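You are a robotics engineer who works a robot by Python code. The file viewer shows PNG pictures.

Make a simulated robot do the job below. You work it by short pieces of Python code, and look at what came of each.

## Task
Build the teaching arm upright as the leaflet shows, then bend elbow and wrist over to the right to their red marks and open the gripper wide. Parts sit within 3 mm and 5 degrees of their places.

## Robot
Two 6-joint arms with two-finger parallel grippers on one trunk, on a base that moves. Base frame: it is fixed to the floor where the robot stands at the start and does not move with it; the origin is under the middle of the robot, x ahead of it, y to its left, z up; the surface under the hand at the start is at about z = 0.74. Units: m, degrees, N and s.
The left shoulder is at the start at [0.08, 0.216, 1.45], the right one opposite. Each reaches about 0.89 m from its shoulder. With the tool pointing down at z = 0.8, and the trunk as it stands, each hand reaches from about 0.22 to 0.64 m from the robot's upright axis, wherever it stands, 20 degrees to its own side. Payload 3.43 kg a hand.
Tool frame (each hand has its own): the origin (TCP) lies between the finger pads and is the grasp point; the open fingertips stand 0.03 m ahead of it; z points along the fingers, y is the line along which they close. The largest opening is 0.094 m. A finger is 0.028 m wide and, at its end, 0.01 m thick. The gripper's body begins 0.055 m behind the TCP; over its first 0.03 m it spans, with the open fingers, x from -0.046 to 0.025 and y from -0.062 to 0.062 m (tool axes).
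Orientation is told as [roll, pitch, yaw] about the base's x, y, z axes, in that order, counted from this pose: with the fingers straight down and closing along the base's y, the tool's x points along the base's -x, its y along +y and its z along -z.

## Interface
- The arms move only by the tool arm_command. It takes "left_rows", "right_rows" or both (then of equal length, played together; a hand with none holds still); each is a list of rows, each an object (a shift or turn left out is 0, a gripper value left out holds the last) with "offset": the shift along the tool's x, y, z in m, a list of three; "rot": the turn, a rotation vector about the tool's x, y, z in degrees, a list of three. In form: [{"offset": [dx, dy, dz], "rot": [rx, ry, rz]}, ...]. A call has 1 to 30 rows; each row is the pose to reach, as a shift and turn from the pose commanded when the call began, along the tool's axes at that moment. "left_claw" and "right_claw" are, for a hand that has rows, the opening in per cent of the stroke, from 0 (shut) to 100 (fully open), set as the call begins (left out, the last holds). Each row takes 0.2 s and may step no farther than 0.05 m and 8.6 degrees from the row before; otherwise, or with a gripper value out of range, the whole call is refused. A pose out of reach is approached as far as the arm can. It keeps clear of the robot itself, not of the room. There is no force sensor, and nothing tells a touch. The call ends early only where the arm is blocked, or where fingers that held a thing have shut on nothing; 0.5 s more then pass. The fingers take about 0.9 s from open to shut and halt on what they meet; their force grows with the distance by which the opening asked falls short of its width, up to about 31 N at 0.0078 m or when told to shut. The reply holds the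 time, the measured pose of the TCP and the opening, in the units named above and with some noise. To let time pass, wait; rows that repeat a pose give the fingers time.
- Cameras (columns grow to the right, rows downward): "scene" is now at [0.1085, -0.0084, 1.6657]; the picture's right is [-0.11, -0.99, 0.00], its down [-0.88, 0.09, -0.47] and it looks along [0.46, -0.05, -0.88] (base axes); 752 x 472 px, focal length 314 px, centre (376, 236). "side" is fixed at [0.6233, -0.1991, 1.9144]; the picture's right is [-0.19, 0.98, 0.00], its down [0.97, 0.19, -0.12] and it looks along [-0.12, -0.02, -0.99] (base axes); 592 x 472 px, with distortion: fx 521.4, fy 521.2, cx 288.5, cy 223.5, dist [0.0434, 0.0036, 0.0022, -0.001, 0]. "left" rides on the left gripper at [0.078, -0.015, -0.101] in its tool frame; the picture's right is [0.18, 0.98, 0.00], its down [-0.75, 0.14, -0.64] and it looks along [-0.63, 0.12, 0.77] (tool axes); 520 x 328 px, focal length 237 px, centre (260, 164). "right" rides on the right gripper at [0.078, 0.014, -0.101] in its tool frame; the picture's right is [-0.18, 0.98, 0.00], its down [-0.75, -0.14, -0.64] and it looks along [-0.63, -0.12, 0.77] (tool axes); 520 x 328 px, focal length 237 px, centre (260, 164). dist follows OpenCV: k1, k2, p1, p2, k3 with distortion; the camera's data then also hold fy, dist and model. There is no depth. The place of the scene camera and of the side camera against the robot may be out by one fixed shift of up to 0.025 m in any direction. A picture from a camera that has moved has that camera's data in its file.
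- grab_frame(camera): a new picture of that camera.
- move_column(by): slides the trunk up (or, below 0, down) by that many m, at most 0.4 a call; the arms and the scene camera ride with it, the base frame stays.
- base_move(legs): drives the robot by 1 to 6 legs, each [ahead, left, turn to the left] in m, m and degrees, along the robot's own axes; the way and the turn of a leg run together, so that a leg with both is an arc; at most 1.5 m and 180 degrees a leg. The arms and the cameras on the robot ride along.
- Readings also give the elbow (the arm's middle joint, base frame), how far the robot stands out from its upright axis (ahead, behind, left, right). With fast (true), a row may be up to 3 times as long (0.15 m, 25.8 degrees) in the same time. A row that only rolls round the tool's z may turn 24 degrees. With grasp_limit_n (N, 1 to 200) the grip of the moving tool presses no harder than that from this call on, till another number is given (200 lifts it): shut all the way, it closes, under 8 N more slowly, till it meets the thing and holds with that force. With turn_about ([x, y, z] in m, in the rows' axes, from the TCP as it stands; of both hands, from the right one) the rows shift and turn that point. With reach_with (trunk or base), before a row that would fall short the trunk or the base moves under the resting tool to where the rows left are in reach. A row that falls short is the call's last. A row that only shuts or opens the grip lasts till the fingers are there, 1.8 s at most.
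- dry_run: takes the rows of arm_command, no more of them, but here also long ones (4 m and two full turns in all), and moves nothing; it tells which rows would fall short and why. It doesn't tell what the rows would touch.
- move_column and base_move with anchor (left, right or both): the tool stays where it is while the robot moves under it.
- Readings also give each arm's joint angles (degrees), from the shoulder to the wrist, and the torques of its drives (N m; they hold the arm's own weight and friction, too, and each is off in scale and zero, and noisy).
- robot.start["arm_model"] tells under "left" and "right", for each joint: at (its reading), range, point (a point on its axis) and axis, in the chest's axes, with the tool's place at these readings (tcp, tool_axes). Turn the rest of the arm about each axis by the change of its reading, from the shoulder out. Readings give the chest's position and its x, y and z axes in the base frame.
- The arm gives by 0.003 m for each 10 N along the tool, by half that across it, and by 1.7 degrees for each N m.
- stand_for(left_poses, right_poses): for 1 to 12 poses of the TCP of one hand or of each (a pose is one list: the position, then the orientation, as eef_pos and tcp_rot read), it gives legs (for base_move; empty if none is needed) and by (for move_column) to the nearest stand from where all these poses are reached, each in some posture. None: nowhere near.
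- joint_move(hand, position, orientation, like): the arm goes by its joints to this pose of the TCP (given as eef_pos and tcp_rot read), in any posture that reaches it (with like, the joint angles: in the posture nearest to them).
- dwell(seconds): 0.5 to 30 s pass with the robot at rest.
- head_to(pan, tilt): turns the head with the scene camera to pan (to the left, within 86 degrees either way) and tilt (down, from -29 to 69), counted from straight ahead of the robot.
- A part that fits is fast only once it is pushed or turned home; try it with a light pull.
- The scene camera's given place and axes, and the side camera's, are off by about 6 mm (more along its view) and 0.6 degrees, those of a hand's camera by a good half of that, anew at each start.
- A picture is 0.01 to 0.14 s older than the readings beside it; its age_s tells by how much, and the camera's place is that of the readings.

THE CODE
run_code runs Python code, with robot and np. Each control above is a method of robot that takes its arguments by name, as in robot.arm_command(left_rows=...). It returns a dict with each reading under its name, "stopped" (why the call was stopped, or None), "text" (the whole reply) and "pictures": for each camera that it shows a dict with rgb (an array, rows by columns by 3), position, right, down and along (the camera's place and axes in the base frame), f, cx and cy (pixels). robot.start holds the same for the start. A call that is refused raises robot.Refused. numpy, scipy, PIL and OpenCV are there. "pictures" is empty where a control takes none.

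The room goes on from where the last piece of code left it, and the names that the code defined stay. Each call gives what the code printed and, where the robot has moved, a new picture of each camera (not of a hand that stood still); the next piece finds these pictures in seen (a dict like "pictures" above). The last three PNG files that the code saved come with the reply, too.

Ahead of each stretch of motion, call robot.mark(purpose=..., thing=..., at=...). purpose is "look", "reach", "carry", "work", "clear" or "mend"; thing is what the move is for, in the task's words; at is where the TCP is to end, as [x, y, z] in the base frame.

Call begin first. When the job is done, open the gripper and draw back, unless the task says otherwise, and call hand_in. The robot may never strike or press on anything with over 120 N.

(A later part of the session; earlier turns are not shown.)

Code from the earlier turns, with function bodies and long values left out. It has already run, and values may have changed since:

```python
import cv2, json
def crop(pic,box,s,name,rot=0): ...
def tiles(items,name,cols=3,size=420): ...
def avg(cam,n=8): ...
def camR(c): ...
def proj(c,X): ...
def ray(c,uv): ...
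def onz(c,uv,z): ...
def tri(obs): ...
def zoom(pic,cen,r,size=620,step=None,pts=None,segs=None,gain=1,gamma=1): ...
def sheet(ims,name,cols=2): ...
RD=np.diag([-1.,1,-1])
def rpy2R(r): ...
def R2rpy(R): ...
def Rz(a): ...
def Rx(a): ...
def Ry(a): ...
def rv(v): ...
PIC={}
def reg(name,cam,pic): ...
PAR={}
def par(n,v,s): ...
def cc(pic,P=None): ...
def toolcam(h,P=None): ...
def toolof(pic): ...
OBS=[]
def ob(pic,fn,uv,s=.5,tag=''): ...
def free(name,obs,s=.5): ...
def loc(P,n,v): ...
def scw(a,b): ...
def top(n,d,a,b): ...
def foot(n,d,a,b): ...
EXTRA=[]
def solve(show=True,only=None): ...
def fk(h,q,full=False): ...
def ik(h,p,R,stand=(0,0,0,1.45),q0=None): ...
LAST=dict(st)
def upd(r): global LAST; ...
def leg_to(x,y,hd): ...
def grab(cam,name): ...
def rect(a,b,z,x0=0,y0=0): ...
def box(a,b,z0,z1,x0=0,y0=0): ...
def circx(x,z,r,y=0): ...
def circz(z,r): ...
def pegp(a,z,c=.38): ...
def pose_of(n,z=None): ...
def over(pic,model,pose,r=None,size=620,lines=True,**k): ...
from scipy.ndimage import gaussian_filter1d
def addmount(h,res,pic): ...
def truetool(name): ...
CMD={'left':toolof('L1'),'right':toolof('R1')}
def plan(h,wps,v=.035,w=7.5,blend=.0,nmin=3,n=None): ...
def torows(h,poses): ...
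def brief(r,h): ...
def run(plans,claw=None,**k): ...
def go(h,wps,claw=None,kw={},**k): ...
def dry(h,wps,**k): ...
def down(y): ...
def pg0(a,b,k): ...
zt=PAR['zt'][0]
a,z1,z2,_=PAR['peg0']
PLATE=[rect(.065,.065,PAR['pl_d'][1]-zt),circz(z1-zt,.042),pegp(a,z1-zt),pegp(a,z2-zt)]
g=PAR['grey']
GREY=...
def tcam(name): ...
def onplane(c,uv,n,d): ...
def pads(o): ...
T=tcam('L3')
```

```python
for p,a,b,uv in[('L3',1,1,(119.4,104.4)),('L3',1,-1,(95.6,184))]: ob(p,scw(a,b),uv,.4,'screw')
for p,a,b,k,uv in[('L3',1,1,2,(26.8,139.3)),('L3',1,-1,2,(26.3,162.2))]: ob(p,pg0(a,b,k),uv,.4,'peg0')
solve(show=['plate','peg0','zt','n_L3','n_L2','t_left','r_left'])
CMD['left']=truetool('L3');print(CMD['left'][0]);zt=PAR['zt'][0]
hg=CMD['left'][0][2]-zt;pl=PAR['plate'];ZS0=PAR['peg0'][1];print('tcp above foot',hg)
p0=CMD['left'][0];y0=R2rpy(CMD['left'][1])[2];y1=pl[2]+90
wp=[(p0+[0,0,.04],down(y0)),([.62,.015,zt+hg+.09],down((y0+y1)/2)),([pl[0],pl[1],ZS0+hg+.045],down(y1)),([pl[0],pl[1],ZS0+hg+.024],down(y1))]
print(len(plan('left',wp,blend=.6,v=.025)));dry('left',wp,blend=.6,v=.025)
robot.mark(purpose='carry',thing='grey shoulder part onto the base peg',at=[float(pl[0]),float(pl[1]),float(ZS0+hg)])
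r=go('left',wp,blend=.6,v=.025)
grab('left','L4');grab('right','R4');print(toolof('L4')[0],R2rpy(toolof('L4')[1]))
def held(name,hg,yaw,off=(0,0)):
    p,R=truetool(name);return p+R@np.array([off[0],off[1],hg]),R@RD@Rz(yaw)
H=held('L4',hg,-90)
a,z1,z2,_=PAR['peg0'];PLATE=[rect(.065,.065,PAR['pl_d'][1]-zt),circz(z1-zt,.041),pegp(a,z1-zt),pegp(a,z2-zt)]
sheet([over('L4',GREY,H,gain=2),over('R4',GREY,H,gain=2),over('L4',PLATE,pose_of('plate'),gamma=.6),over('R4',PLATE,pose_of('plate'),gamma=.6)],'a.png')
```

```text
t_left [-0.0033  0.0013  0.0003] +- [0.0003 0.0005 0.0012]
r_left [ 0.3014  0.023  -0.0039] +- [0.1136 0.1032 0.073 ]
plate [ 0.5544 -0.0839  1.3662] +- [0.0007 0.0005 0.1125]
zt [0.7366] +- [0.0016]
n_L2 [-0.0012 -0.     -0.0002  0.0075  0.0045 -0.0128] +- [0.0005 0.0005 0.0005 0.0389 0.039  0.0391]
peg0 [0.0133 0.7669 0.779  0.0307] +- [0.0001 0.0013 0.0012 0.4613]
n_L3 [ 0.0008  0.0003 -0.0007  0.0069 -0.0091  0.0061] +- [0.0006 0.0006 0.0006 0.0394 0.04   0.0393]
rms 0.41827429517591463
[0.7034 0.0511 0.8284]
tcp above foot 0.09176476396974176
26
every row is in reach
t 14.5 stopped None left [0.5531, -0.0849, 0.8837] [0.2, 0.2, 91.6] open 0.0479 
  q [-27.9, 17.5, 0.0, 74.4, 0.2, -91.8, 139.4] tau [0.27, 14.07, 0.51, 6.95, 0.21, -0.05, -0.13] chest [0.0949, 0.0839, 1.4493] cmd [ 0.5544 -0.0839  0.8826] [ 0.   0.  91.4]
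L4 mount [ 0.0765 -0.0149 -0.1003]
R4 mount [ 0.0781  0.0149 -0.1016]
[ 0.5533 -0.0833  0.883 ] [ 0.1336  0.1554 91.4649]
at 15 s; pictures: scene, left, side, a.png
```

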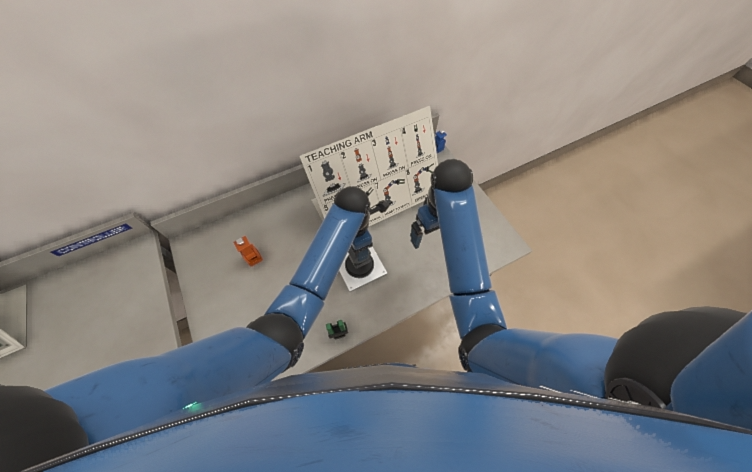

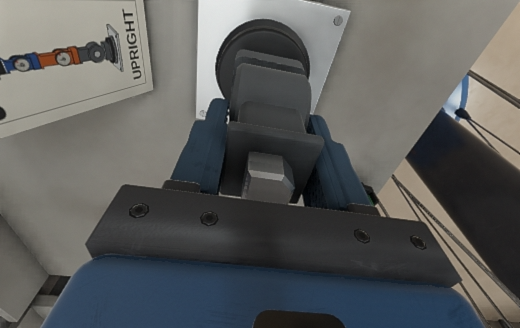

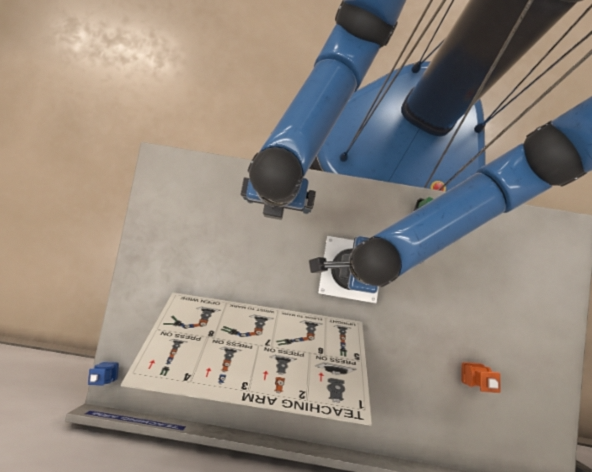

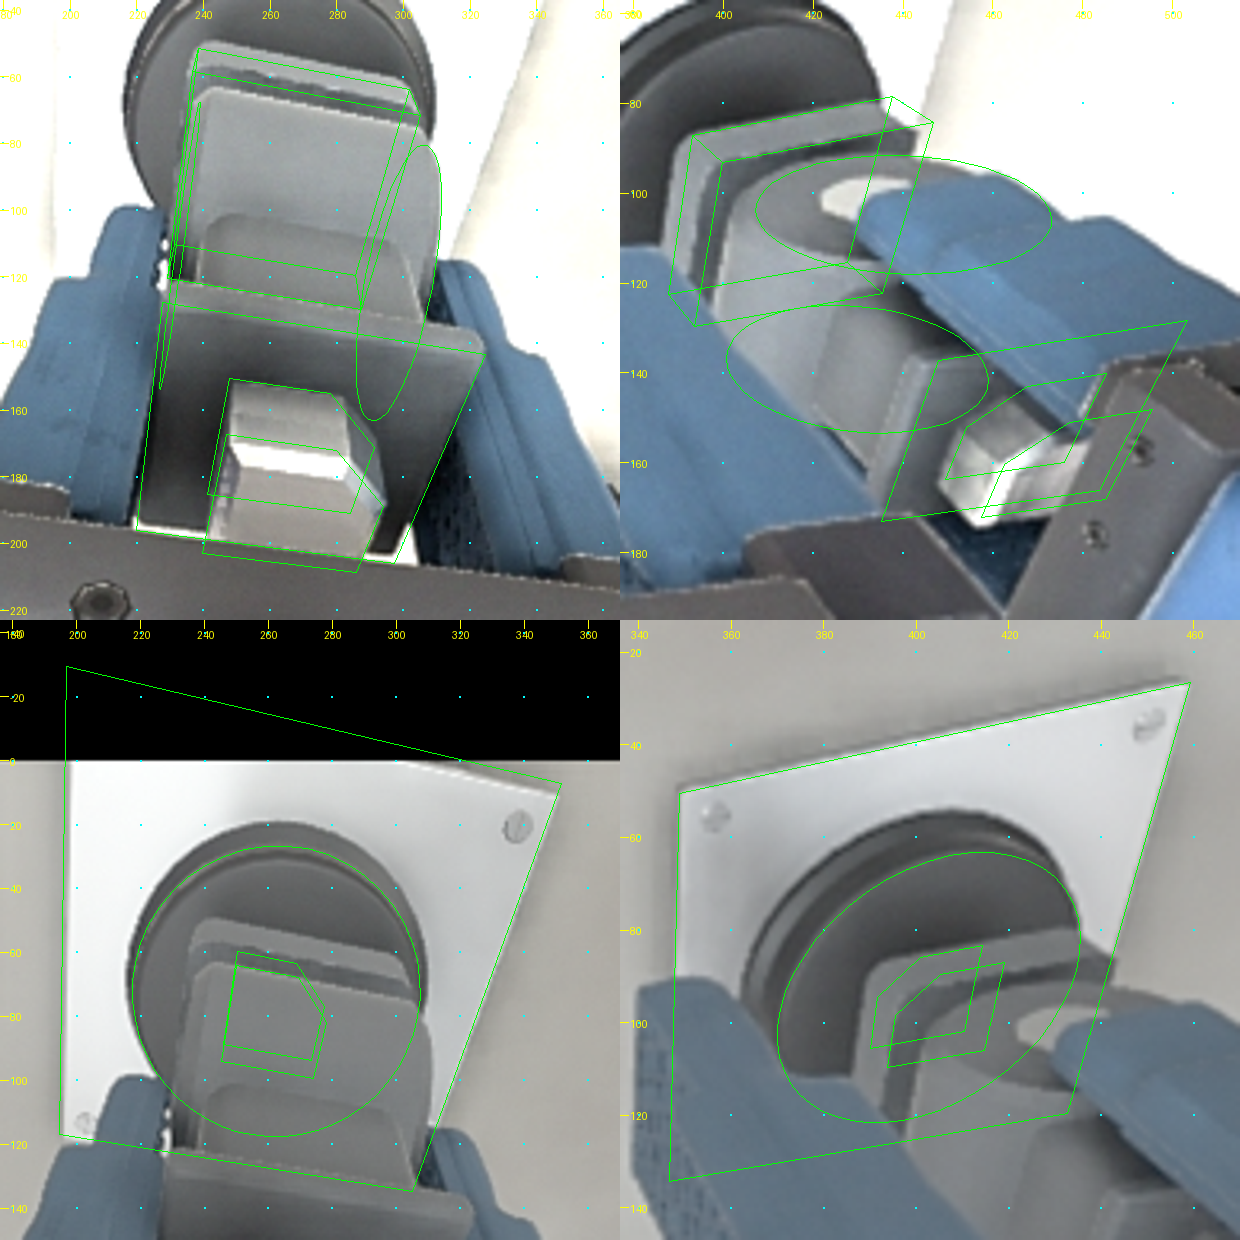

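```python
from scipy.ndimage import map_coordinates
EDG={}
def line(a,b,n=8,t0=.15,t1=.85): t=np.linspace(t0,t1,n)[:,None];return np.array(a)*(1-t)+np.array(b)*t
def camfor(p,P=None): return toolcam(PIC[p[2:]]['cam'],P) if p[:2]=='T:' else cc(p,P)
def findedge(key,p,fn,rng=3,pol=0,s=.35):
    img=PIC[p[2:] if p[:2]=='T:' else p]['rgb'].astype(float);uv=proj(camfor(p),fn(PAR))
    t=np.gradient(uv,axis=0);t/=np.linalg.norm(t,axis=1)[:,None];nn=np.c_[-t[:,1],t[:,0]]
    d=np.arange(-rng-1,rng+1.01,.125);E=[];ok=[]
    for q,n_,t_ in zip(uv,nn,t):
        pr=np.mean([[map_coordinates(img[:,:,c],[(q[1]+k*t_[1]-.5)+d*n_[1],(q[0]+k*t_[0]-.5)+d*n_[0]],order=1,mode='nearest') for c in range(3)] for k in(-1,0,1)],0)
        gr=gaussian_filter1d(pr,4,axis=1,order=1)*8
        m=np.linalg.norm(gr,axis=0) if pol==0 else pol*gr.sum(0)/1.7
        m[np.abs(d)>rng]=0;i=m.argmax();E.append(q+d[i]*n_)
        ok.append(m[i]>3 and abs(d[i])<rng-.1 and 1<q[0]<img.shape[1]-1 and 1<q[1]<img.shape[0]-1)
    EDG[key]=dict(p=p,fn=fn,E=np.array(E),n=nn,ok=np.array(ok),s=s*np.sqrt(max(sum(ok),2)/2),args=(rng,pol,s))
def edgeres(P):
    C={};r=[np.zeros(0)]
    for e in EDG.values():
        if e['p'] not in C:C[e['p']]=camfor(e['p'],P)
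        r.append((((proj(C[e['p']],e['fn'](P))-e['E'])*e['n']).sum(1)/e['s'])[e['ok']])
    return np.concatenate(r)
EXTRA[:]=[edgeres]
def refind(pref,rng=None):
    for k,e in list(EDG.items()):
        if e['p'].endswith(pref): findedge(k,e['p'],e['fn'],rng or e['args'][0],*e['args'][1:])
def showedges(p,size=620,**k):
    es={k_:e for k_,e in EDG.items() if e['p'] in(p,'T:'+p)}
    sg=[proj(camfor(e['p']),e['fn'](PAR)) for e in es.values()];A=np.concatenate(sg)
    print(p,{k_:(round(float((((g-e['E'])*e['n']).sum(1))[e['ok']].mean()),2),int(e['ok'].sum())) for (k_,e),g in zip(es.items(),sg)})
    return zoom(PIC[p],(A.min(0)+A.max(0))/2,int((A.max(0)-A.min(0)).max()/2+8),size,segs=sg,pts=np.concatenate([e['E'][e['ok']] for e in es.values()]),**k)
def locs(P,n,V): q=P[n];return np.array([q[0],q[1],0])+np.array(V)@Rz(q[2]).T
def sq(a,z,side,**k):
    A={'+x':([a,-a,z],[a,a,z]),'+y':([a,a,z],[-a,a,z]),'-x':([-a,a,z],[-a,-a,z]),'-y':([-a,-a,z],[a,-a,z])}[side];return line(*A,**k)
def arcz(z,r,a0,a1,n=12): t=np.radians(np.linspace(a0,a1,n));return np.stack([r*np.cos(t),r*np.sin(t),np.full(n,z)],1)
def tooltrue(P,name):
    c=cc(name,P);t=toolcam(c['cam'],P);R=camR(c)@camR(t).T;return c['position']-R@t['position'],R
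def inhand(P,n,yaw,V): q=P[n];return q[:3]+np.array(V)@(rv(q[3:])@RD@Rz(yaw)).T
def viahand(P,pic,X): p,R=tooltrue(P,pic);return p+X@R.T
ob('L4',scw(-1,-1),(337.8,20.8),.4,'screw');ob('L4',scw(1,1),(202.6,113.6),.7,'screw')
solve(show=[])
par('pl_w',[.0648,.7435],.003);par('gH',[0,0,hg,0,0,0],np.array([.002,.001,.001,.5,.5,.5]));par('g_fe',.025,.002);par('g_te',.022,.002)
def ple(side,**k): return lambda P:locs(P,'plate',sq(P['pl_w'][0],P['pl_w'][1],side,**k))
findedge('L4+x','L4',ple('+x',t0=.3,t1=.8));findedge('L4-x','L4',ple('-x',t0=.25,t1=.95));findedge('L4-y','L4',ple('-y',t0=.03,t1=.25))
findedge('R4-x','R4',ple('-x',t0=.1,t1=.95),2);findedge('R4-y','R4',ple('-y',t0=.03,t1=.4),2)
findedge('L2+y','L2',ple('+y',t0=.05,t1=.85),2);findedge('L2-x','L2',ple('-x',t0=.1,t1=.95),2);findedge('L2-y','L2',ple('-y',t0=.05,t1=.7),2);findedge('L2+x','L2',ple('+x',t0=.6,t1=.95),2)
findedge('L3+y','L3',ple('+y',t0=.05,t1=.6),2);findedge('L3+x','L3',ple('+x',t0=.05,t1=.95),2);findedge('L3-y','L3',ple('-y',t0=.65,t1=.95),2)
findedge('gf','T:L4',lambda P:inhand(P,'gH',-90,sq(P['g_fe'][0],0,'-y')),4)
findedge('gf2','L2',lambda P:locs(P,'grey',sq(P['g_fe'][0],P['zt'][0],'-y')),2)
findedge('gf3','R1',lambda P:locs(P,'grey',sq(P['g_fe'][0],P['zt'][0],'+x')),2)
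findedge('gf4','R1',lambda P:locs(P,'grey',sq(P['g_fe'][0],P['zt'][0],'+y')),2)
findedge('gf5','L1',lambda P:locs(P,'grey',sq(P['g_fe'][0],P['zt'][0],'+x')),2)
findedge('gfR1','R4',lambda P:viahand(P,'L4',inhand(P,'gH',-90,sq(P['g_fe'][0],0,'-y',t1=.7))),3)
findedge('gfR2','R4',lambda P:viahand(P,'L4',inhand(P,'gH',-90,sq(P['g_fe'][0],0,'-x'))),3)
for a_,b_,uv in[(1,-1,(226,127.5)),(-1,-1,(324.6,143)),(-1,1,(297.3,203.8))]: ob('Tleft',lambda P,a=a_,b=b_:inhand(P,'gH',-90,[a*P['g_d'][0],b*P['g_d'][0],P['g_d'][1]]),uv,.8,'gHtop')
solve(show=[]);refind('R4',2)
solve(show=['plate','pl_w','peg0','zt','gH','g_fe','g_d','n_L4','n_R4','t_left','r_left'])
print('tool',truetool('L4')[0],'foot',viahand(PAR,'L4',inhand(PAR,'gH',-90,[0,0,0])))
sheet([showedges('L4',gamma=.6),showedges('R4',gamma=.6),showedges('L2',gamma=.6),showedges('L3',gamma=.6)],'a.png')
```

```text
t_left [-0.0032  0.0014 -0.0006] +- [0.0003 0.0005 0.0009]
r_left [0.3242 0.0187 0.0064] +- [0.0909 0.0873 0.0683]
plate [ 0.5536 -0.0833  1.3169] +- [0.0005 0.0004 0.1016]
zt [0.7374] +- [0.001]
g_d [0.0218 0.1054] +- [0.0001 0.0008]
peg0 [0.0133 0.7677 0.7798 0.0031] +- [0.0001 0.0009 0.0009 0.4507]
n_L4 [ 0.0002 -0.0011 -0.0003 -0.0141 -0.0052  0.0034] +- [0.0005 0.0006 0.0005 0.0404 0.0395 0.0394]
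n_R4 [ 0.0002 -0.0002  0.     -0.0039 -0.0026 -0.0019] +- [0.0005 0.0005 0.0006 0.0388 0.0387 0.0393]
pl_w [0.0647 0.744 ] +- [0.0002 0.0009]
gH [ 0.0018 -0.0001  0.0915 -0.14    0.5622 -0.1469] +- [0.0005 0.0005 0.0008 0.3134 0.251  0.3351]
g_fe [0.0258] +- [0.0003]
rms 0.45835989636126173
  out L2 peg0 [ 78.6 121.8] [ 0.0061 -0.8125]
tool [ 0.5535 -0.0844  0.8827] foot [ 0.5534 -0.0865  0.7913]
L4 {'L4+x': (0.12, 8), 'L4-x': (-0.11, 7), 'L4-y': (-0.09, 8), 'gf': (0.68, 8)}
R4 {'R4-x': (0.01, 8), 'R4-y': (-0.0, 8), 'gfR1': (0.06, 8), 'gfR2': (-0.05, 8)}
L2 {'L2+y': (0.06, 8), 'L2-x': (-0.17, 8), 'L2-y': (0.54, 8), 'L2+x': (-0.05, 8), 'gf2': (0.03, 8)}
L3 {'L3+y': (0.06, 8), 'L3+x': (0.03, 8), 'L3-y': (0.01, 8)}
at 15 s; pictures: a.png
```

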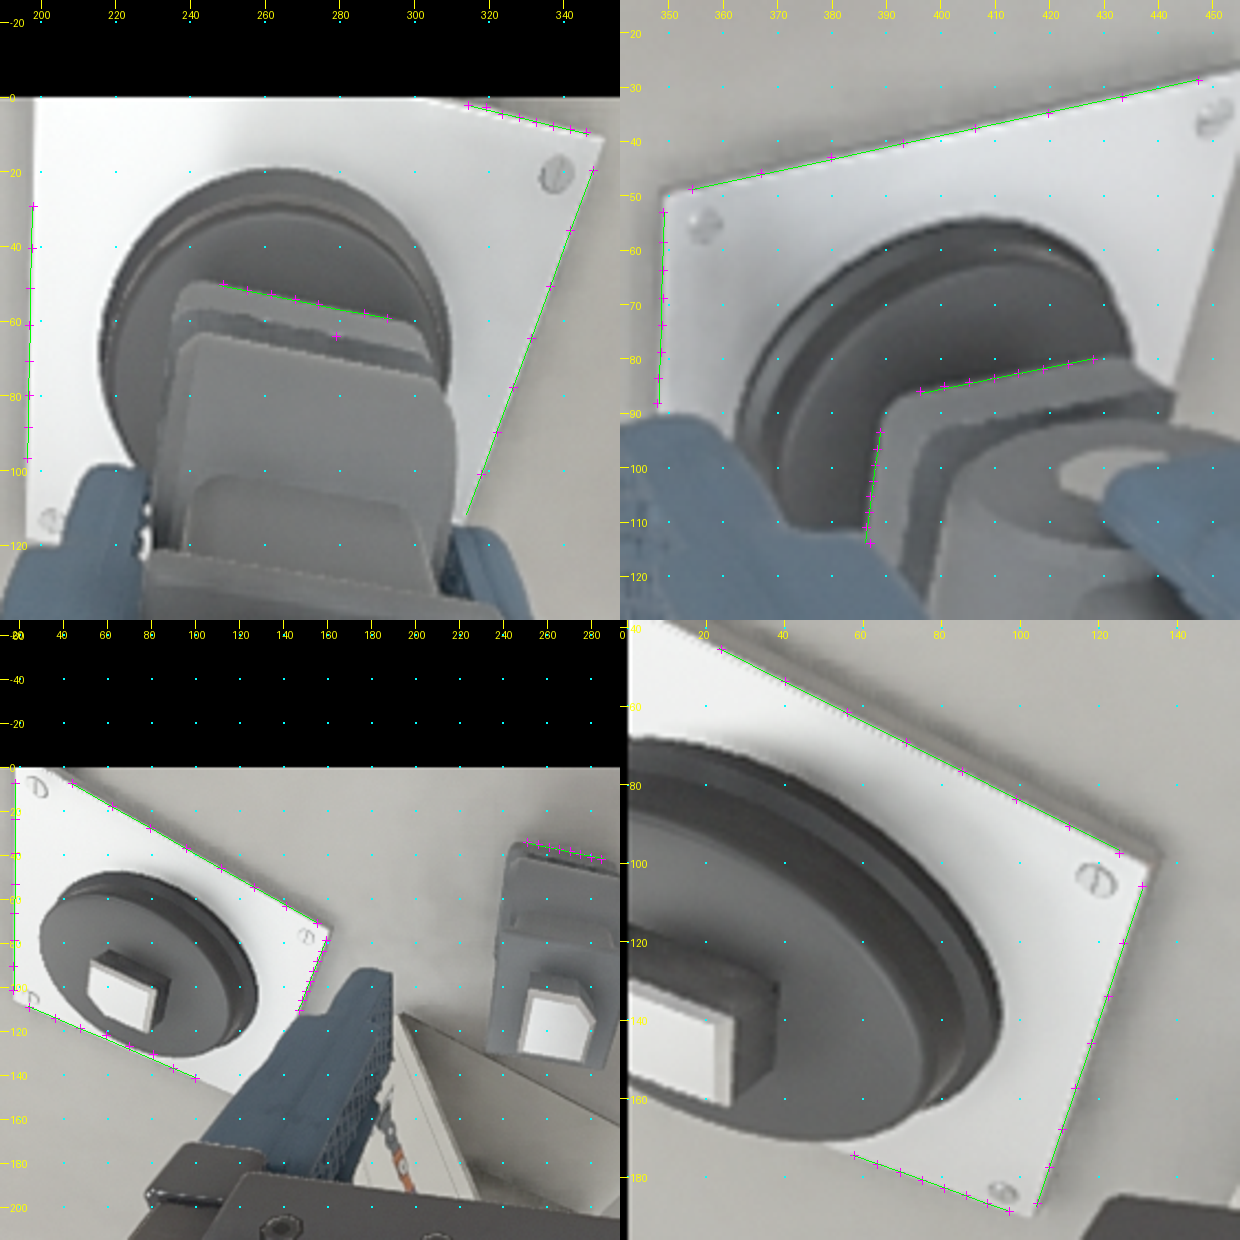

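```python
refind('L4',1.5);solve(show=['plate','gH','peg0'])
def force(h,r,r0):
    q=np.array(r[h+'_joint angles']);J=[]
    for i in(0,1,3):
        d=np.zeros(7);d[i]=.5;J.append((fk(h,q+d)[0]-fk(h,q-d)[0])/np.radians(1))
    dt=(np.array(r[h+'_joint torques'])-np.array(r0[h+'_joint torques']))[[0,1,3]]
    return (np.array(r['chest axes']).T@-np.linalg.solve(np.array(J),dt)).round(1)
def target_for(Hn,yaw,seat,syaw):
    q=PAR[Hn];Rp=rv(q[3:])@RD@Rz(yaw);R=Rz(syaw)@Rp.T
    return np.array(seat)-R@q[:3],R
pl=PAR['plate'];ZS0=PAR['peg0'][1]
CMD['left']=truetool('L4');pS,RS=target_for('gH',-90,[pl[0],pl[1],ZS0],pl[2]);print(pS,R2rpy(RS))
up=np.array([0,0,1.]);rfree=dict(LAST)
r=go('left',[(pS+up*.019,RS),(pS+up*.007,RS)],v=.006);print(force('left',r,rfree))
grab('left','L5');print(toolof('L5')[0],R2rpy(toolof('L5')[1]))
```

```text
plate [ 0.5536 -0.0833  1.3142] +- [0.0005 0.0004 0.1015]
peg0 [0.0133 0.7676 0.7798 0.0029] +- [0.0001 0.0009 0.0009 0.4507]
gH [ 0.0019 -0.      0.0914 -0.1504  0.6179 -0.1834] +- [0.0005 0.0005 0.0008 0.3128 0.2507 0.3336]
rms 0.4577285601477725
  out L2 peg0 [ 78.6 121.8] [ 0.0026 -0.8112]
[ 0.5533 -0.0824  0.8591] [-0.1494 -0.6182 91.1316]
t 15.8 stopped None left [0.5527, -0.0824, 0.867] [-0.3, -0.8, 91.1] open 0.0479 
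  q [-28.2, 17.8, 0.0, 71.0, -0.8, -89.3, 139.5] tau [-0.1, 14.59, 0.38, 6.54, -0.02, 0.06, -0.11] chest [0.0946, 0.0839, 1.4493] cmd [ 0.5533 -0.0824  0.8661] [-0.1 -0.6 91.1]
[-2.8  4.3  5.3]
L5 mount [ 0.0781 -0.0149 -0.1017]
[ 0.5524 -0.0824  0.8678] [-0.2622 -0.8642 91.191 ]
at 16 s; pictures: scene, left, side
```

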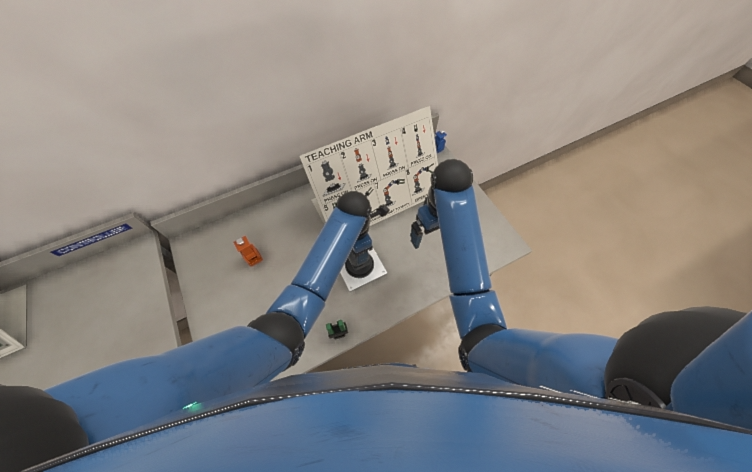

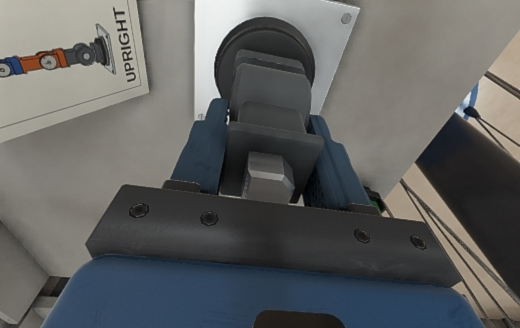

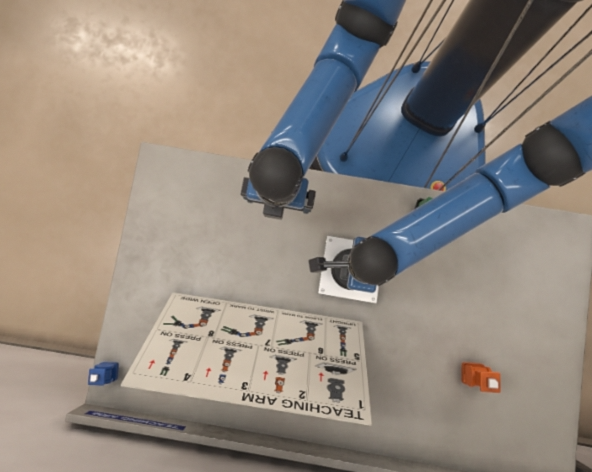

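```python
robot.mark(purpose='work',thing='press the grey shoulder part home',at=[float(x) for x in pS])
r=go('left',[(pS-up*.007,RS)],v=.004);print(force('left',r,rfree))
grab('left','L6');grab('right','R6');print(toolof('L6')[0],R2rpy(toolof('L6')[1]))
def slip(a,b,box):
    A=cv2.cvtColor(PIC[a]['rgb'],cv2.COLOR_RGB2GRAY).astype(np.float32);B=cv2.cvtColor(PIC[b]['rgb'],cv2.COLOR_RGB2GRAY).astype(np.float32)
    u0,v0,u1,v1=box;W=np.array([[1,0,u0],[0,1,v0]],np.float32)
    c,W=cv2.findTransformECC(A[v0:v1,u0:u1],B,W,cv2.MOTION_TRANSLATION,(3,100,1e-5),None,3);return round(c,3),(W[:,2]-[u0,v0]).round(2)
print('slip px',slip('L4','L6',(240,110,300,195)))
seatG=(np.array([pl[0],pl[1],ZS0]),Rz(pl[2]))
sheet([over('R6',GREY,seatG,gain=2),over('R6',GREY,seatG,gain=2,lines=False)],'a.png')
```

```text
t 17.3 stopped None left [0.5542, -0.0804, 0.8595] [0.0, -0.6, 91.2] open 0.0479 
  q [-27.8, 18.3, 0.0, 68.7, -0.4, -87.5, 139.1] tau [-1.68, 9.92, 0.97, 1.96, 0.27, 0.98, 0.07] chest [0.0931, 0.0847, 1.4499] cmd [ 0.5533 -0.0824  0.8521] [-0.1 -0.6 91.1]
[-7.2 14.2 28.5]
L6 mount [ 0.0786 -0.0149 -0.1006]
R6 mount [ 0.078   0.016  -0.1004]
[ 0.5544 -0.081   0.8591] [-0.1216 -0.5848 91.1446]
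slip px (0.996, array([-0.11,  0.46]))
at 17 s; pictures: scene, left, side, a.png
```

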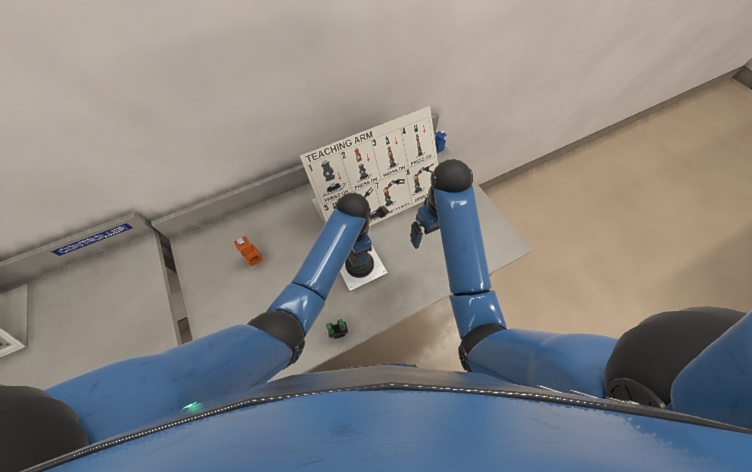

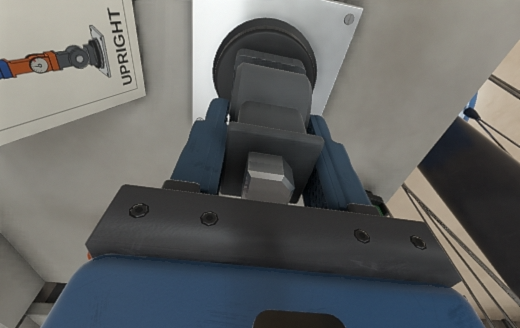

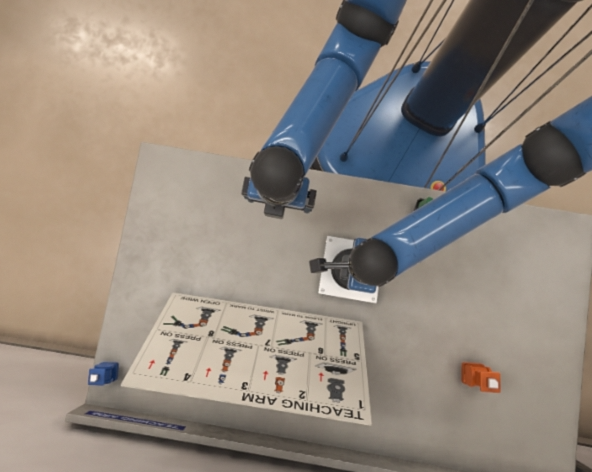

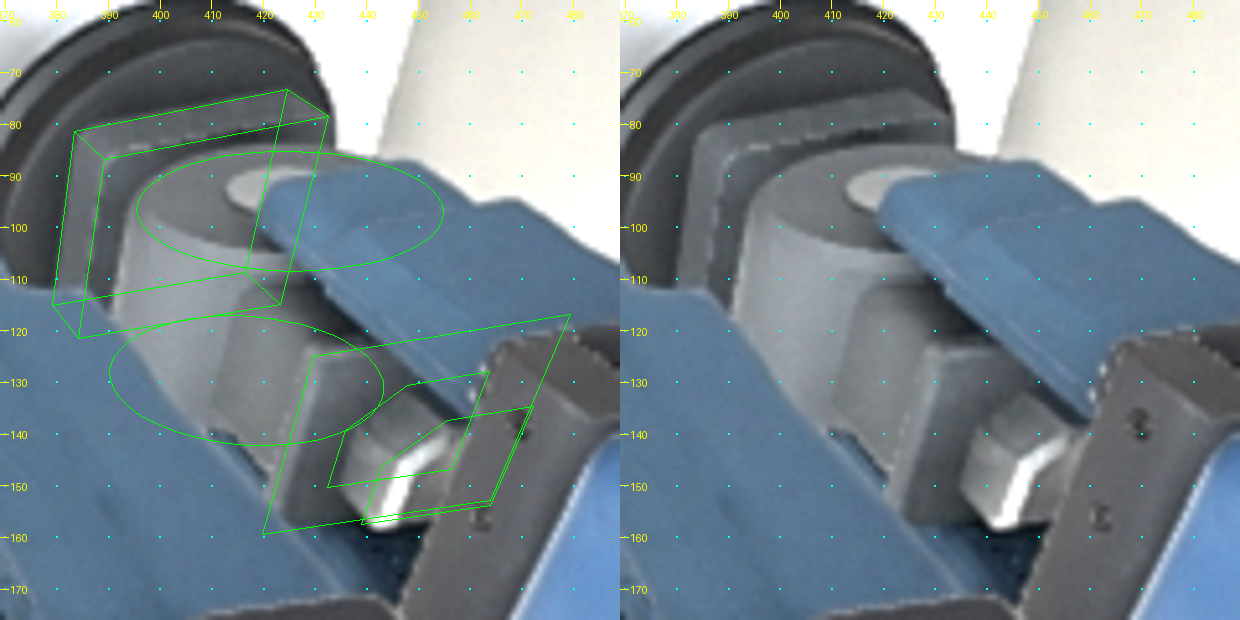

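```python
robot.mark(purpose='work',thing='light pull on the grey shoulder part',at=[float(x) for x in pS])
r=go('left',[(pS+up*.003,RS)],v=.006);print(force('left',r,rfree))
grab('left','L7');grab('right','R7');print(toolof('L7')[0],R2rpy(toolof('L7')[1]))
print('slip px',slip('L4','L7',(240,110,300,195)),'plate',slip('L6','L7',(320,5,365,50)),slip('L5','L7',(320,5,365,50)),'leaflet',slip('L6','L7',(10,30,130,90)),slip('L5','L7',(10,30,130,90)))
print('right cam: part',slip('R6','R7',(395,85,440,130)),'plate',slip('R6','R7',(345,25,460,62)))
sheet([over('R7',GREY,seatG,gain=2),over('R7',GREY,seatG,gain=2,lines=False)],'a.png')
```

```text
t 18.4 stopped None left [0.5542, -0.0804, 0.8595] [0.0, -0.6, 91.2] open 0.0479 
  q [-28.0, 17.8, 0.0, 69.7, -0.5, -87.9, 139.2] tau [-0.55, 19.13, 0.64, 8.77, 0.01, 0.43, -0.12] chest [0.0963, 0.0841, 1.4488] cmd [ 0.5533 -0.0824  0.8621] [-0.1 -0.6 91.1]
[-6.1  9.5  3.3]
L7 mount [ 0.0786 -0.015  -0.1006]
R7 mount [ 0.0789  0.0139 -0.1003]
[ 0.5545 -0.081   0.8591] [-0.0932 -0.5905 91.1496]
slip px (0.996, array([-0.13,  0.43])) plate (0.997, array([-0.05,  0.12])) (0.988, array([2.99, 0.7 ])) leaflet (0.999, array([-0.02,  0.02])) (0.953, array([-5.76,  2.43]))
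right cam: part (0.974, array([ 1.71, -1.18])) plate (0.996, array([ 1.24, -1.44]))
at 18 s; pictures: scene, side, a.png
```

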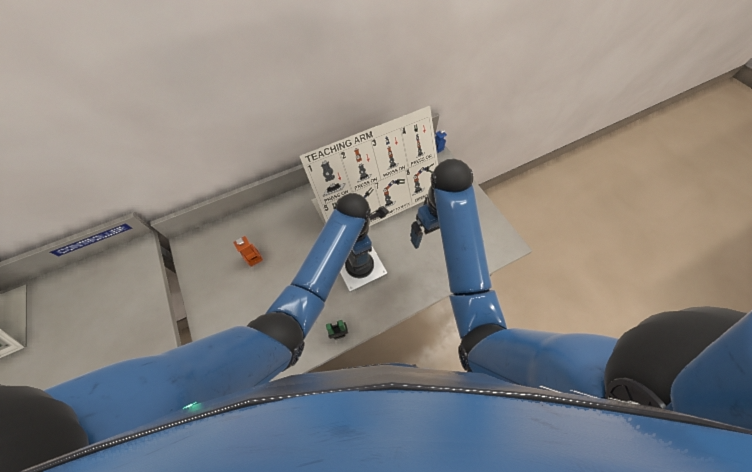

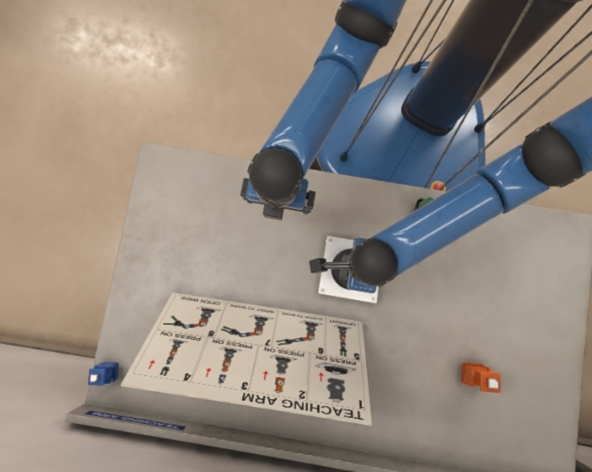

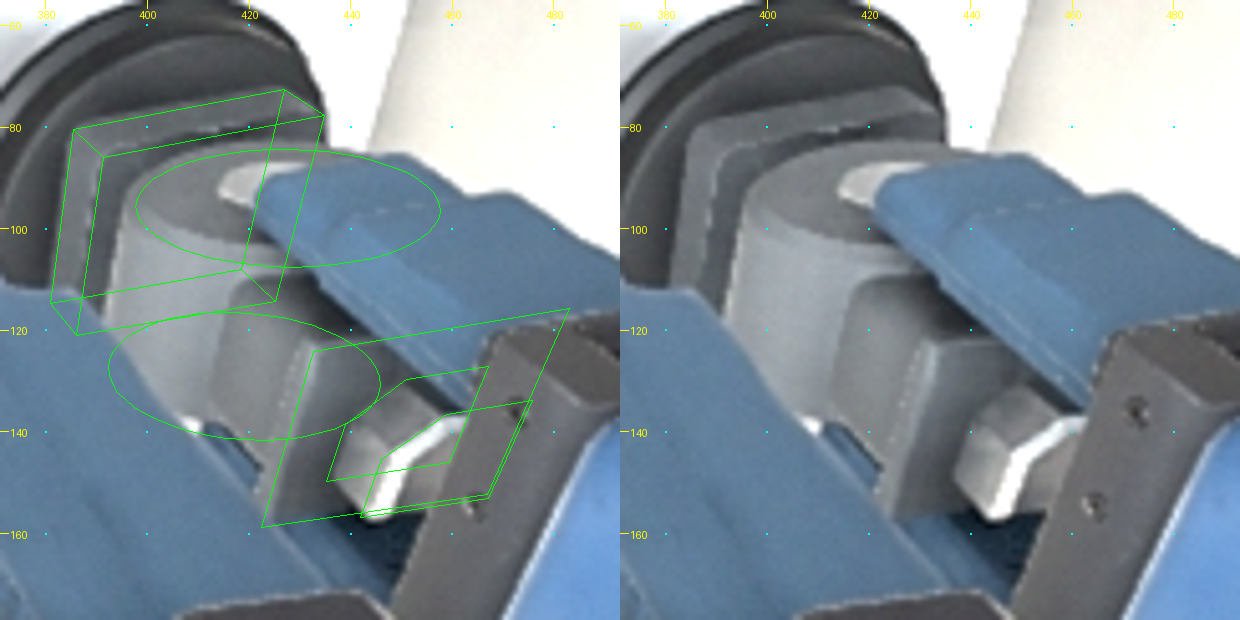

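```python
findedge('L7+x','L7',ple('+x',t0=.3,t1=.8));findedge('L7-x','L7',ple('-x',t0=.3,t1=.95));findedge('L7-y','L7',ple('-y',t0=.03,t1=.18))
SEAT=[]
def seatres(P):
    r=[np.zeros(0)]
    for pic,Hn,yaw,zf in SEAT:
        X=viahand(P,pic,inhand(P,Hn,yaw,[[0,0,0],[0,0,.1],[.03,0,0]]));Y=locs(P,'plate',np.array([[0,0,0],[0,0,.1],[.03,0,0]])+[0,0,zf(P)])
        r.append((X-Y).ravel()/.0004)
    return np.concatenate(r)
EXTRA[:]=[edgeres,seatres]
solve(show=['n_L7'],only=['n_L7']);print('foot now',viahand(PAR,'L7',inhand(PAR,'gH',-90,[[0,0,0],[0,0,.1]])),PAR['plate'],ZS0)
SEAT.append(('L7','gH',-90,lambda P:P['peg0'][1]))
solve(show=['plate','gH','peg0','n_L7','orange','zt','t_left','r_left','g_d'])
print(truetool('L7')[0])
zt=PAR['zt'][0];o=PAR['orange']
robot.mark(purpose='clear',thing='grey shoulder part',at=[float(pS[0]),float(pS[1]),.94])
r=go('left',[(pS+[.0005,.001,0],RS)],claw=74,n=1)
if r['left_opening']<.06: r=run({'left':[CMD['left']]})
robot.mark(purpose='reach',thing='orange elbow part of the teaching arm',at=[float(o[0]),float(o[1]),float(zt+.077)])
wp=[(pS+up*.08,RS),([o[0]-.015,o[1]-.025,.94],down(o[2]+95)),([o[0],o[1],.905],down(o[2]+90))]
r=go('left',wp,blend=.5)
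grab('left','L8');grab('right','R8');print(toolof('L8')[0],R2rpy(toolof('L8')[1]))
ORANGE=box(.0215,.0215,0,.018)+[circx(.02,.045,.021),circx(-.02,.045,.021),rect(.0188,.0188,.1084),pegp(.009,.1084),pegp(.009,.119)]
pl=PAR['plate'];ZS0=PAR['peg0'][1];seatG=(np.array([pl[0],pl[1],ZS0]),Rz(pl[2]))
sheet([over('L8',ORANGE,pose_of('orange'),gain=1.3),over('L8',ORANGE,pose_of('orange'),gain=1.3,lines=False),over('R8',GREY,seatG,gain=1.5),over('R8',GREY,seatG,gain=1.5,lines=False)],'a.png')
```

```text
n_L7 [-0.0007 -0.0004 -0.     -0.0046  0.0079  0.0057] +- [0.0002 0.0002 0.0004 0.0393 0.0395 0.0397]
rms 0.4625981286269142
  out L2 peg0 [ 78.6 121.8] [ 0.0026 -0.8112]
foot now [[ 0.554  -0.0824  0.7676]
 [ 0.5541 -0.0823  0.8676]] [ 0.5536 -0.0833  1.3142] 0.7676310527278583
t_left [-0.003   0.0012 -0.0004] +- [0.0003 0.0005 0.0008]
r_left [ 0.2804 -0.0391  0.0202] +- [0.0875 0.0799 0.0671]
plate [ 0.5538 -0.0831  1.3058] +- [0.0004 0.0003 0.0999]
zt [0.7374] +- [0.001]
g_d [0.0217 0.1056] +- [0.0001 0.0006]
orange [  0.7238   0.2088 -82.3106] +- [0.0008 0.0007 0.4866]
peg0 [ 0.0133  0.7678  0.7798 -0.0299] +- [0.0001 0.0008 0.0008 0.4484]
gH [ 0.0023  0.0003  0.0913 -0.272   0.5782 -0.1128] +- [0.0004 0.0003 0.0007 0.1921 0.1909 0.3137]
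n_L7 [-0.0005 -0.0005  0.0001  0.0023 -0.001  -0.0025] +- [0.0004 0.0005 0.0005 0.0393 0.0389 0.0395]
rms 0.46304541532373983
  out L2 peg0 [ 78.6 121.8] [ 0.05  -0.823]
[ 0.5539 -0.0815  0.8592]
t 19.8 stopped None left [0.5531, -0.0817, 0.8601] [-0.1, -1.1, 91.2] open 0.0699 
  q [-28.0, 18.1, 0.0, 69.1, -0.9, -87.8, 139.3] tau [0.07, 13.73, 0.6, 6.35, 0.19, -0.03, -0.11] chest [0.0948, 0.0833, 1.4486] cmd [ 0.5538 -0.0814  0.8591] [-0.1 -0.6 91.1]
t 23.7 stopped None left [0.7251, 0.2081, 0.9081] [0.2, -0.3, 7.5] open 0.0699 
  q [13.9, 20.8, 0.0, 73.9, -0.1, -94.4, 13.8] tau [-0.44, 13.92, 0.38, 6.7, -0.08, -0.11, -0.01] chest [0.0946, 0.0835, 1.4486] cmd [0.7238 0.2088 0.905 ] [0.  0.  7.7]
L8 mount [ 0.0776 -0.0145 -0.0999]
R8 mount [ 0.0792  0.0141 -0.0997]
[0.7252 0.2086 0.9068] [ 0.0894 -0.1853  7.5999]
at 24 s; pictures: scene, left, side, a.png
```

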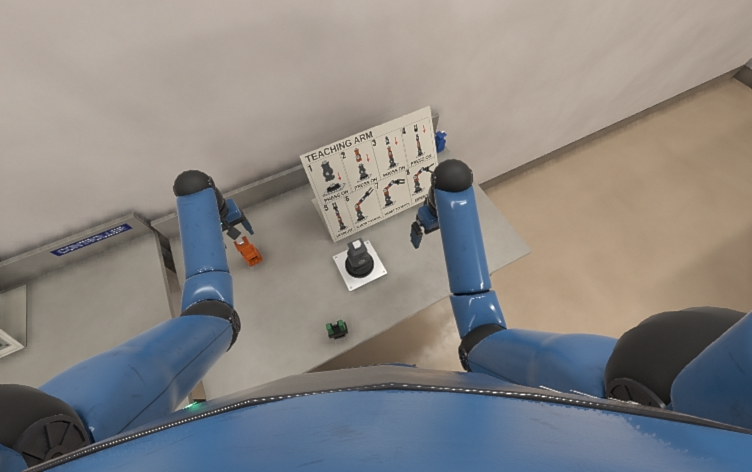

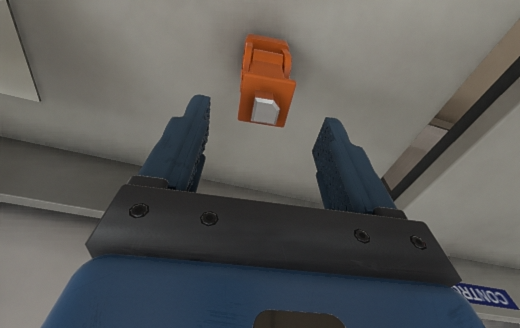

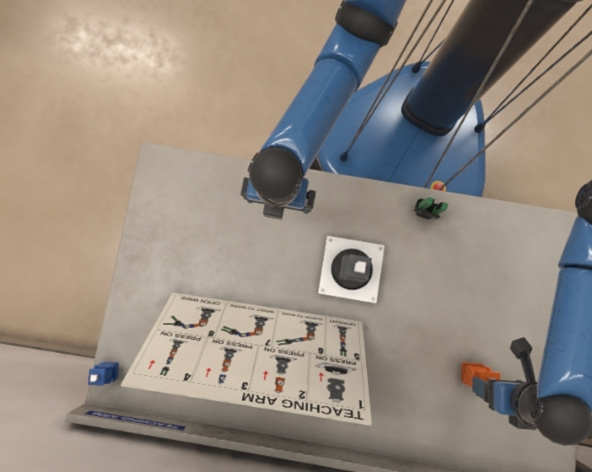

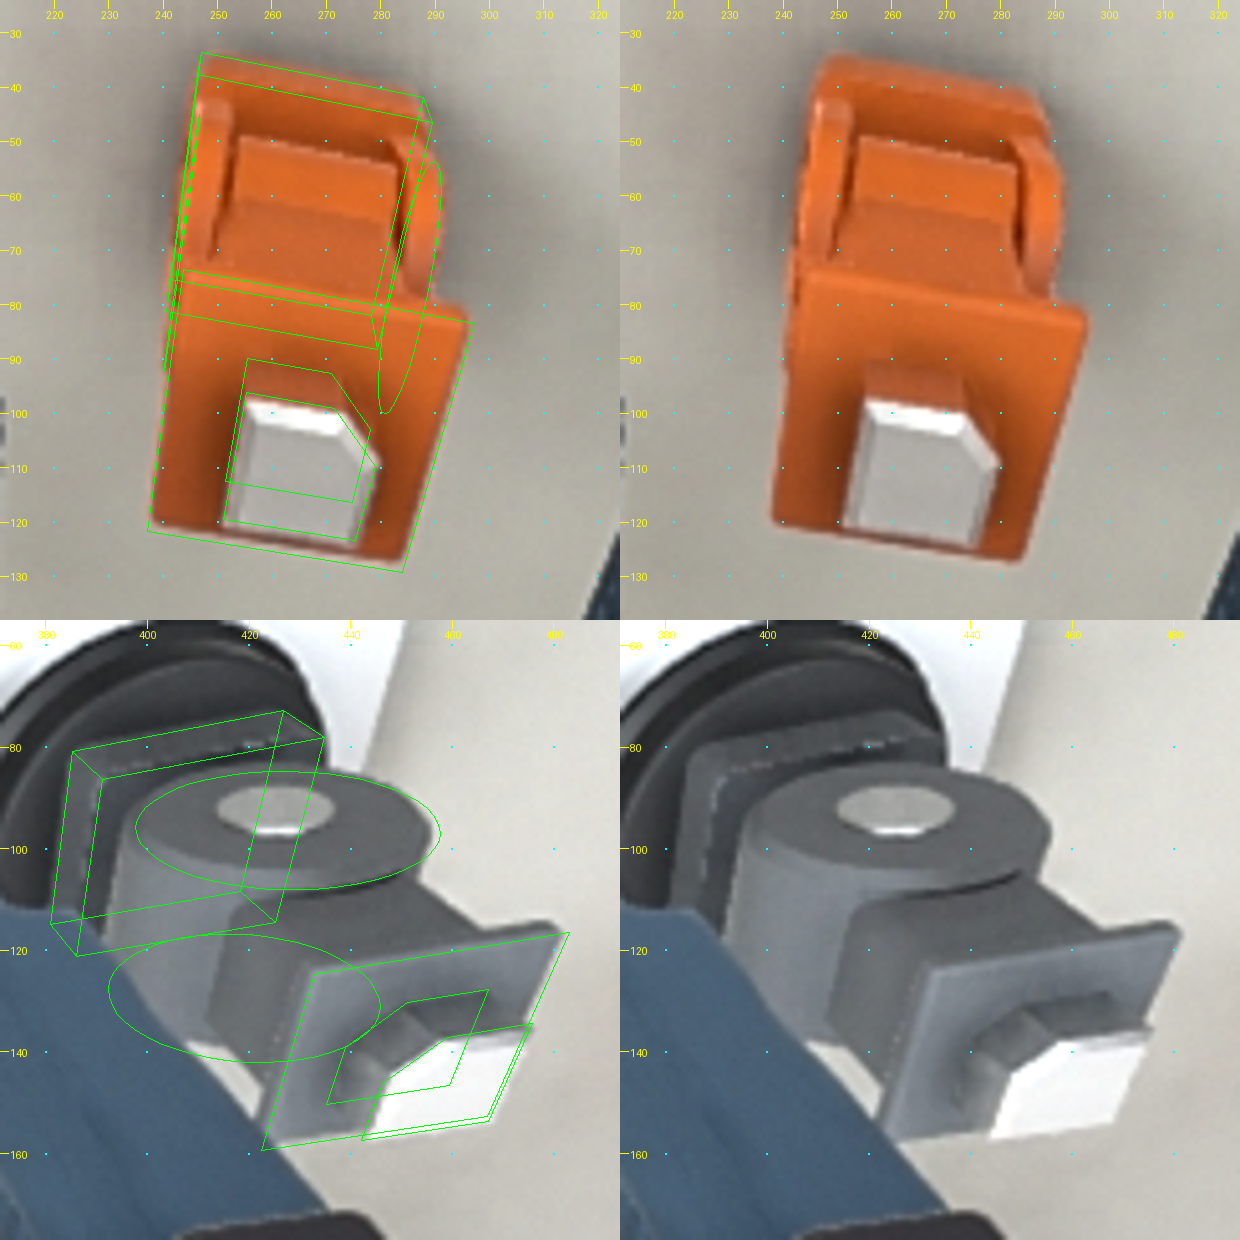

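```python
for p,a,b,uv in[('L8',1,-1,(243.4,73.2)),('L8',-1,-1,(296.6,82.6)),('L8',-1,1,(283.8,128)),('L8',1,1,(237.5,120.6))]: ob(p,top('orange','o_d',a,b),uv,.5,'otop')
par('o_fe',.0215,.002)
findedge('of8','L8',lambda P:locs(P,'orange',sq(P['o_fe'][0],P['zt'][0],'-y')),2)
findedge('of1','L1',lambda P:locs(P,'orange',sq(P['o_fe'][0],P['zt'][0],'-y')),2)
findedge('of1b','L1',lambda P:locs(P,'orange',sq(P['o_fe'][0],P['zt'][0],'+x')),2)
findedge('of0','L0',lambda P:locs(P,'orange',sq(P['o_fe'][0],P['zt'][0],'-y')),2)
findedge('R8-x','R8',ple('-x',t0=.1,t1=.95),2);findedge('R8-y','R8',ple('-y',t0=.03,t1=.4),2)
def gtopS(a,b): return lambda P:loc(P,'plate',[a*P['g_d'][0],b*P['g_d'][0],P['peg0'][1]+P['g_d'][1]])
for a,b,uv in[(-1,-1,(432.3,123.6)),(-1,1,(482.3,116.3)),(1,-1,(423.6,158.3))]: ob('R8',gtopS(a,b),uv,.7,'gtopS')
solve(show=['orange','o_d','o_fe','n_L8','plate','peg0','g_d','zt'])
zt=PAR['zt'][0];o=PAR['orange'];CMD['left']=truetool('L8');print(CMD['left'][0])
r=go('left',[([o[0],o[1],zt+.077],down(o[2]+90))],claw=66,v=.025)
r=run({'left':[CMD['left']]},{'left':0})
grab('left','L9');print(toolof('L9')[0],R2rpy(toolof('L9')[1]))
sheet([over('L9',ORANGE,pose_of('orange'),gain=1.3),over('L9',ORANGE,pose_of('orange'),gain=1.3,lines=False)],'a.png')
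```

```text
plate [ 0.5538 -0.0831  1.2984] +- [0.0004 0.0003 0.0943]
zt [0.7377] +- [0.0009]
g_d [0.0217 0.1053] +- [0.0001 0.0005]
orange [  0.7238   0.2086 -82.0418] +- [0.0007 0.0005 0.3106]
o_d [0.0186 0.1078] +- [0.0001 0.001 ]
peg0 [ 0.0133  0.7678  0.7798 -0.0374] +- [0.0001 0.0008 0.0008 0.4478]
n_L8 [ 0.0003  0.0002  0.      0.0029 -0.012  -0.0015] +- [0.0005 0.0005 0.0006 0.0397 0.0397 0.0399]
o_fe [0.0213] +- [0.0004]
rms 0.47759964447471587
  out L2 peg0 [ 78.6 121.8] [ 0.0576 -0.8187]
[0.7256 0.2088 0.9068]
t 26.1 stopped None left [0.7252, 0.2069, 0.8158] [0.1, -0.1, 8.1] open 0.0621 
  q [13.8, 24.6, 0.0, 51.1, -0.1, -75.6, 14.4] tau [0.02, 14.74, 0.92, 5.51, 0.1, -0.15, -0.06] chest [0.0948, 0.0836, 1.4486] cmd [0.7238 0.2086 0.8147] [0. 0. 8.]
t 27.2 stopped None left [0.7254, 0.2072, 0.8164] [0.1, 0.0, 8.1] open 0.0418 
  q [13.8, 24.7, 0.0, 51.0, -0.1, -75.7, 14.3] tau [-0.07, 14.68, 0.74, 4.78, 0.17, -0.04, -0.04] chest [0.0946, 0.0836, 1.4486] cmd [0.7238 0.2086 0.8147] [0. 0. 8.]
L9 mount [ 0.0782 -0.0143 -0.101 ]
[0.7252 0.2079 0.8165] [ 0.1589 -0.0483  8.0803]
at 27 s; pictures: scene, left, side, a.png
```

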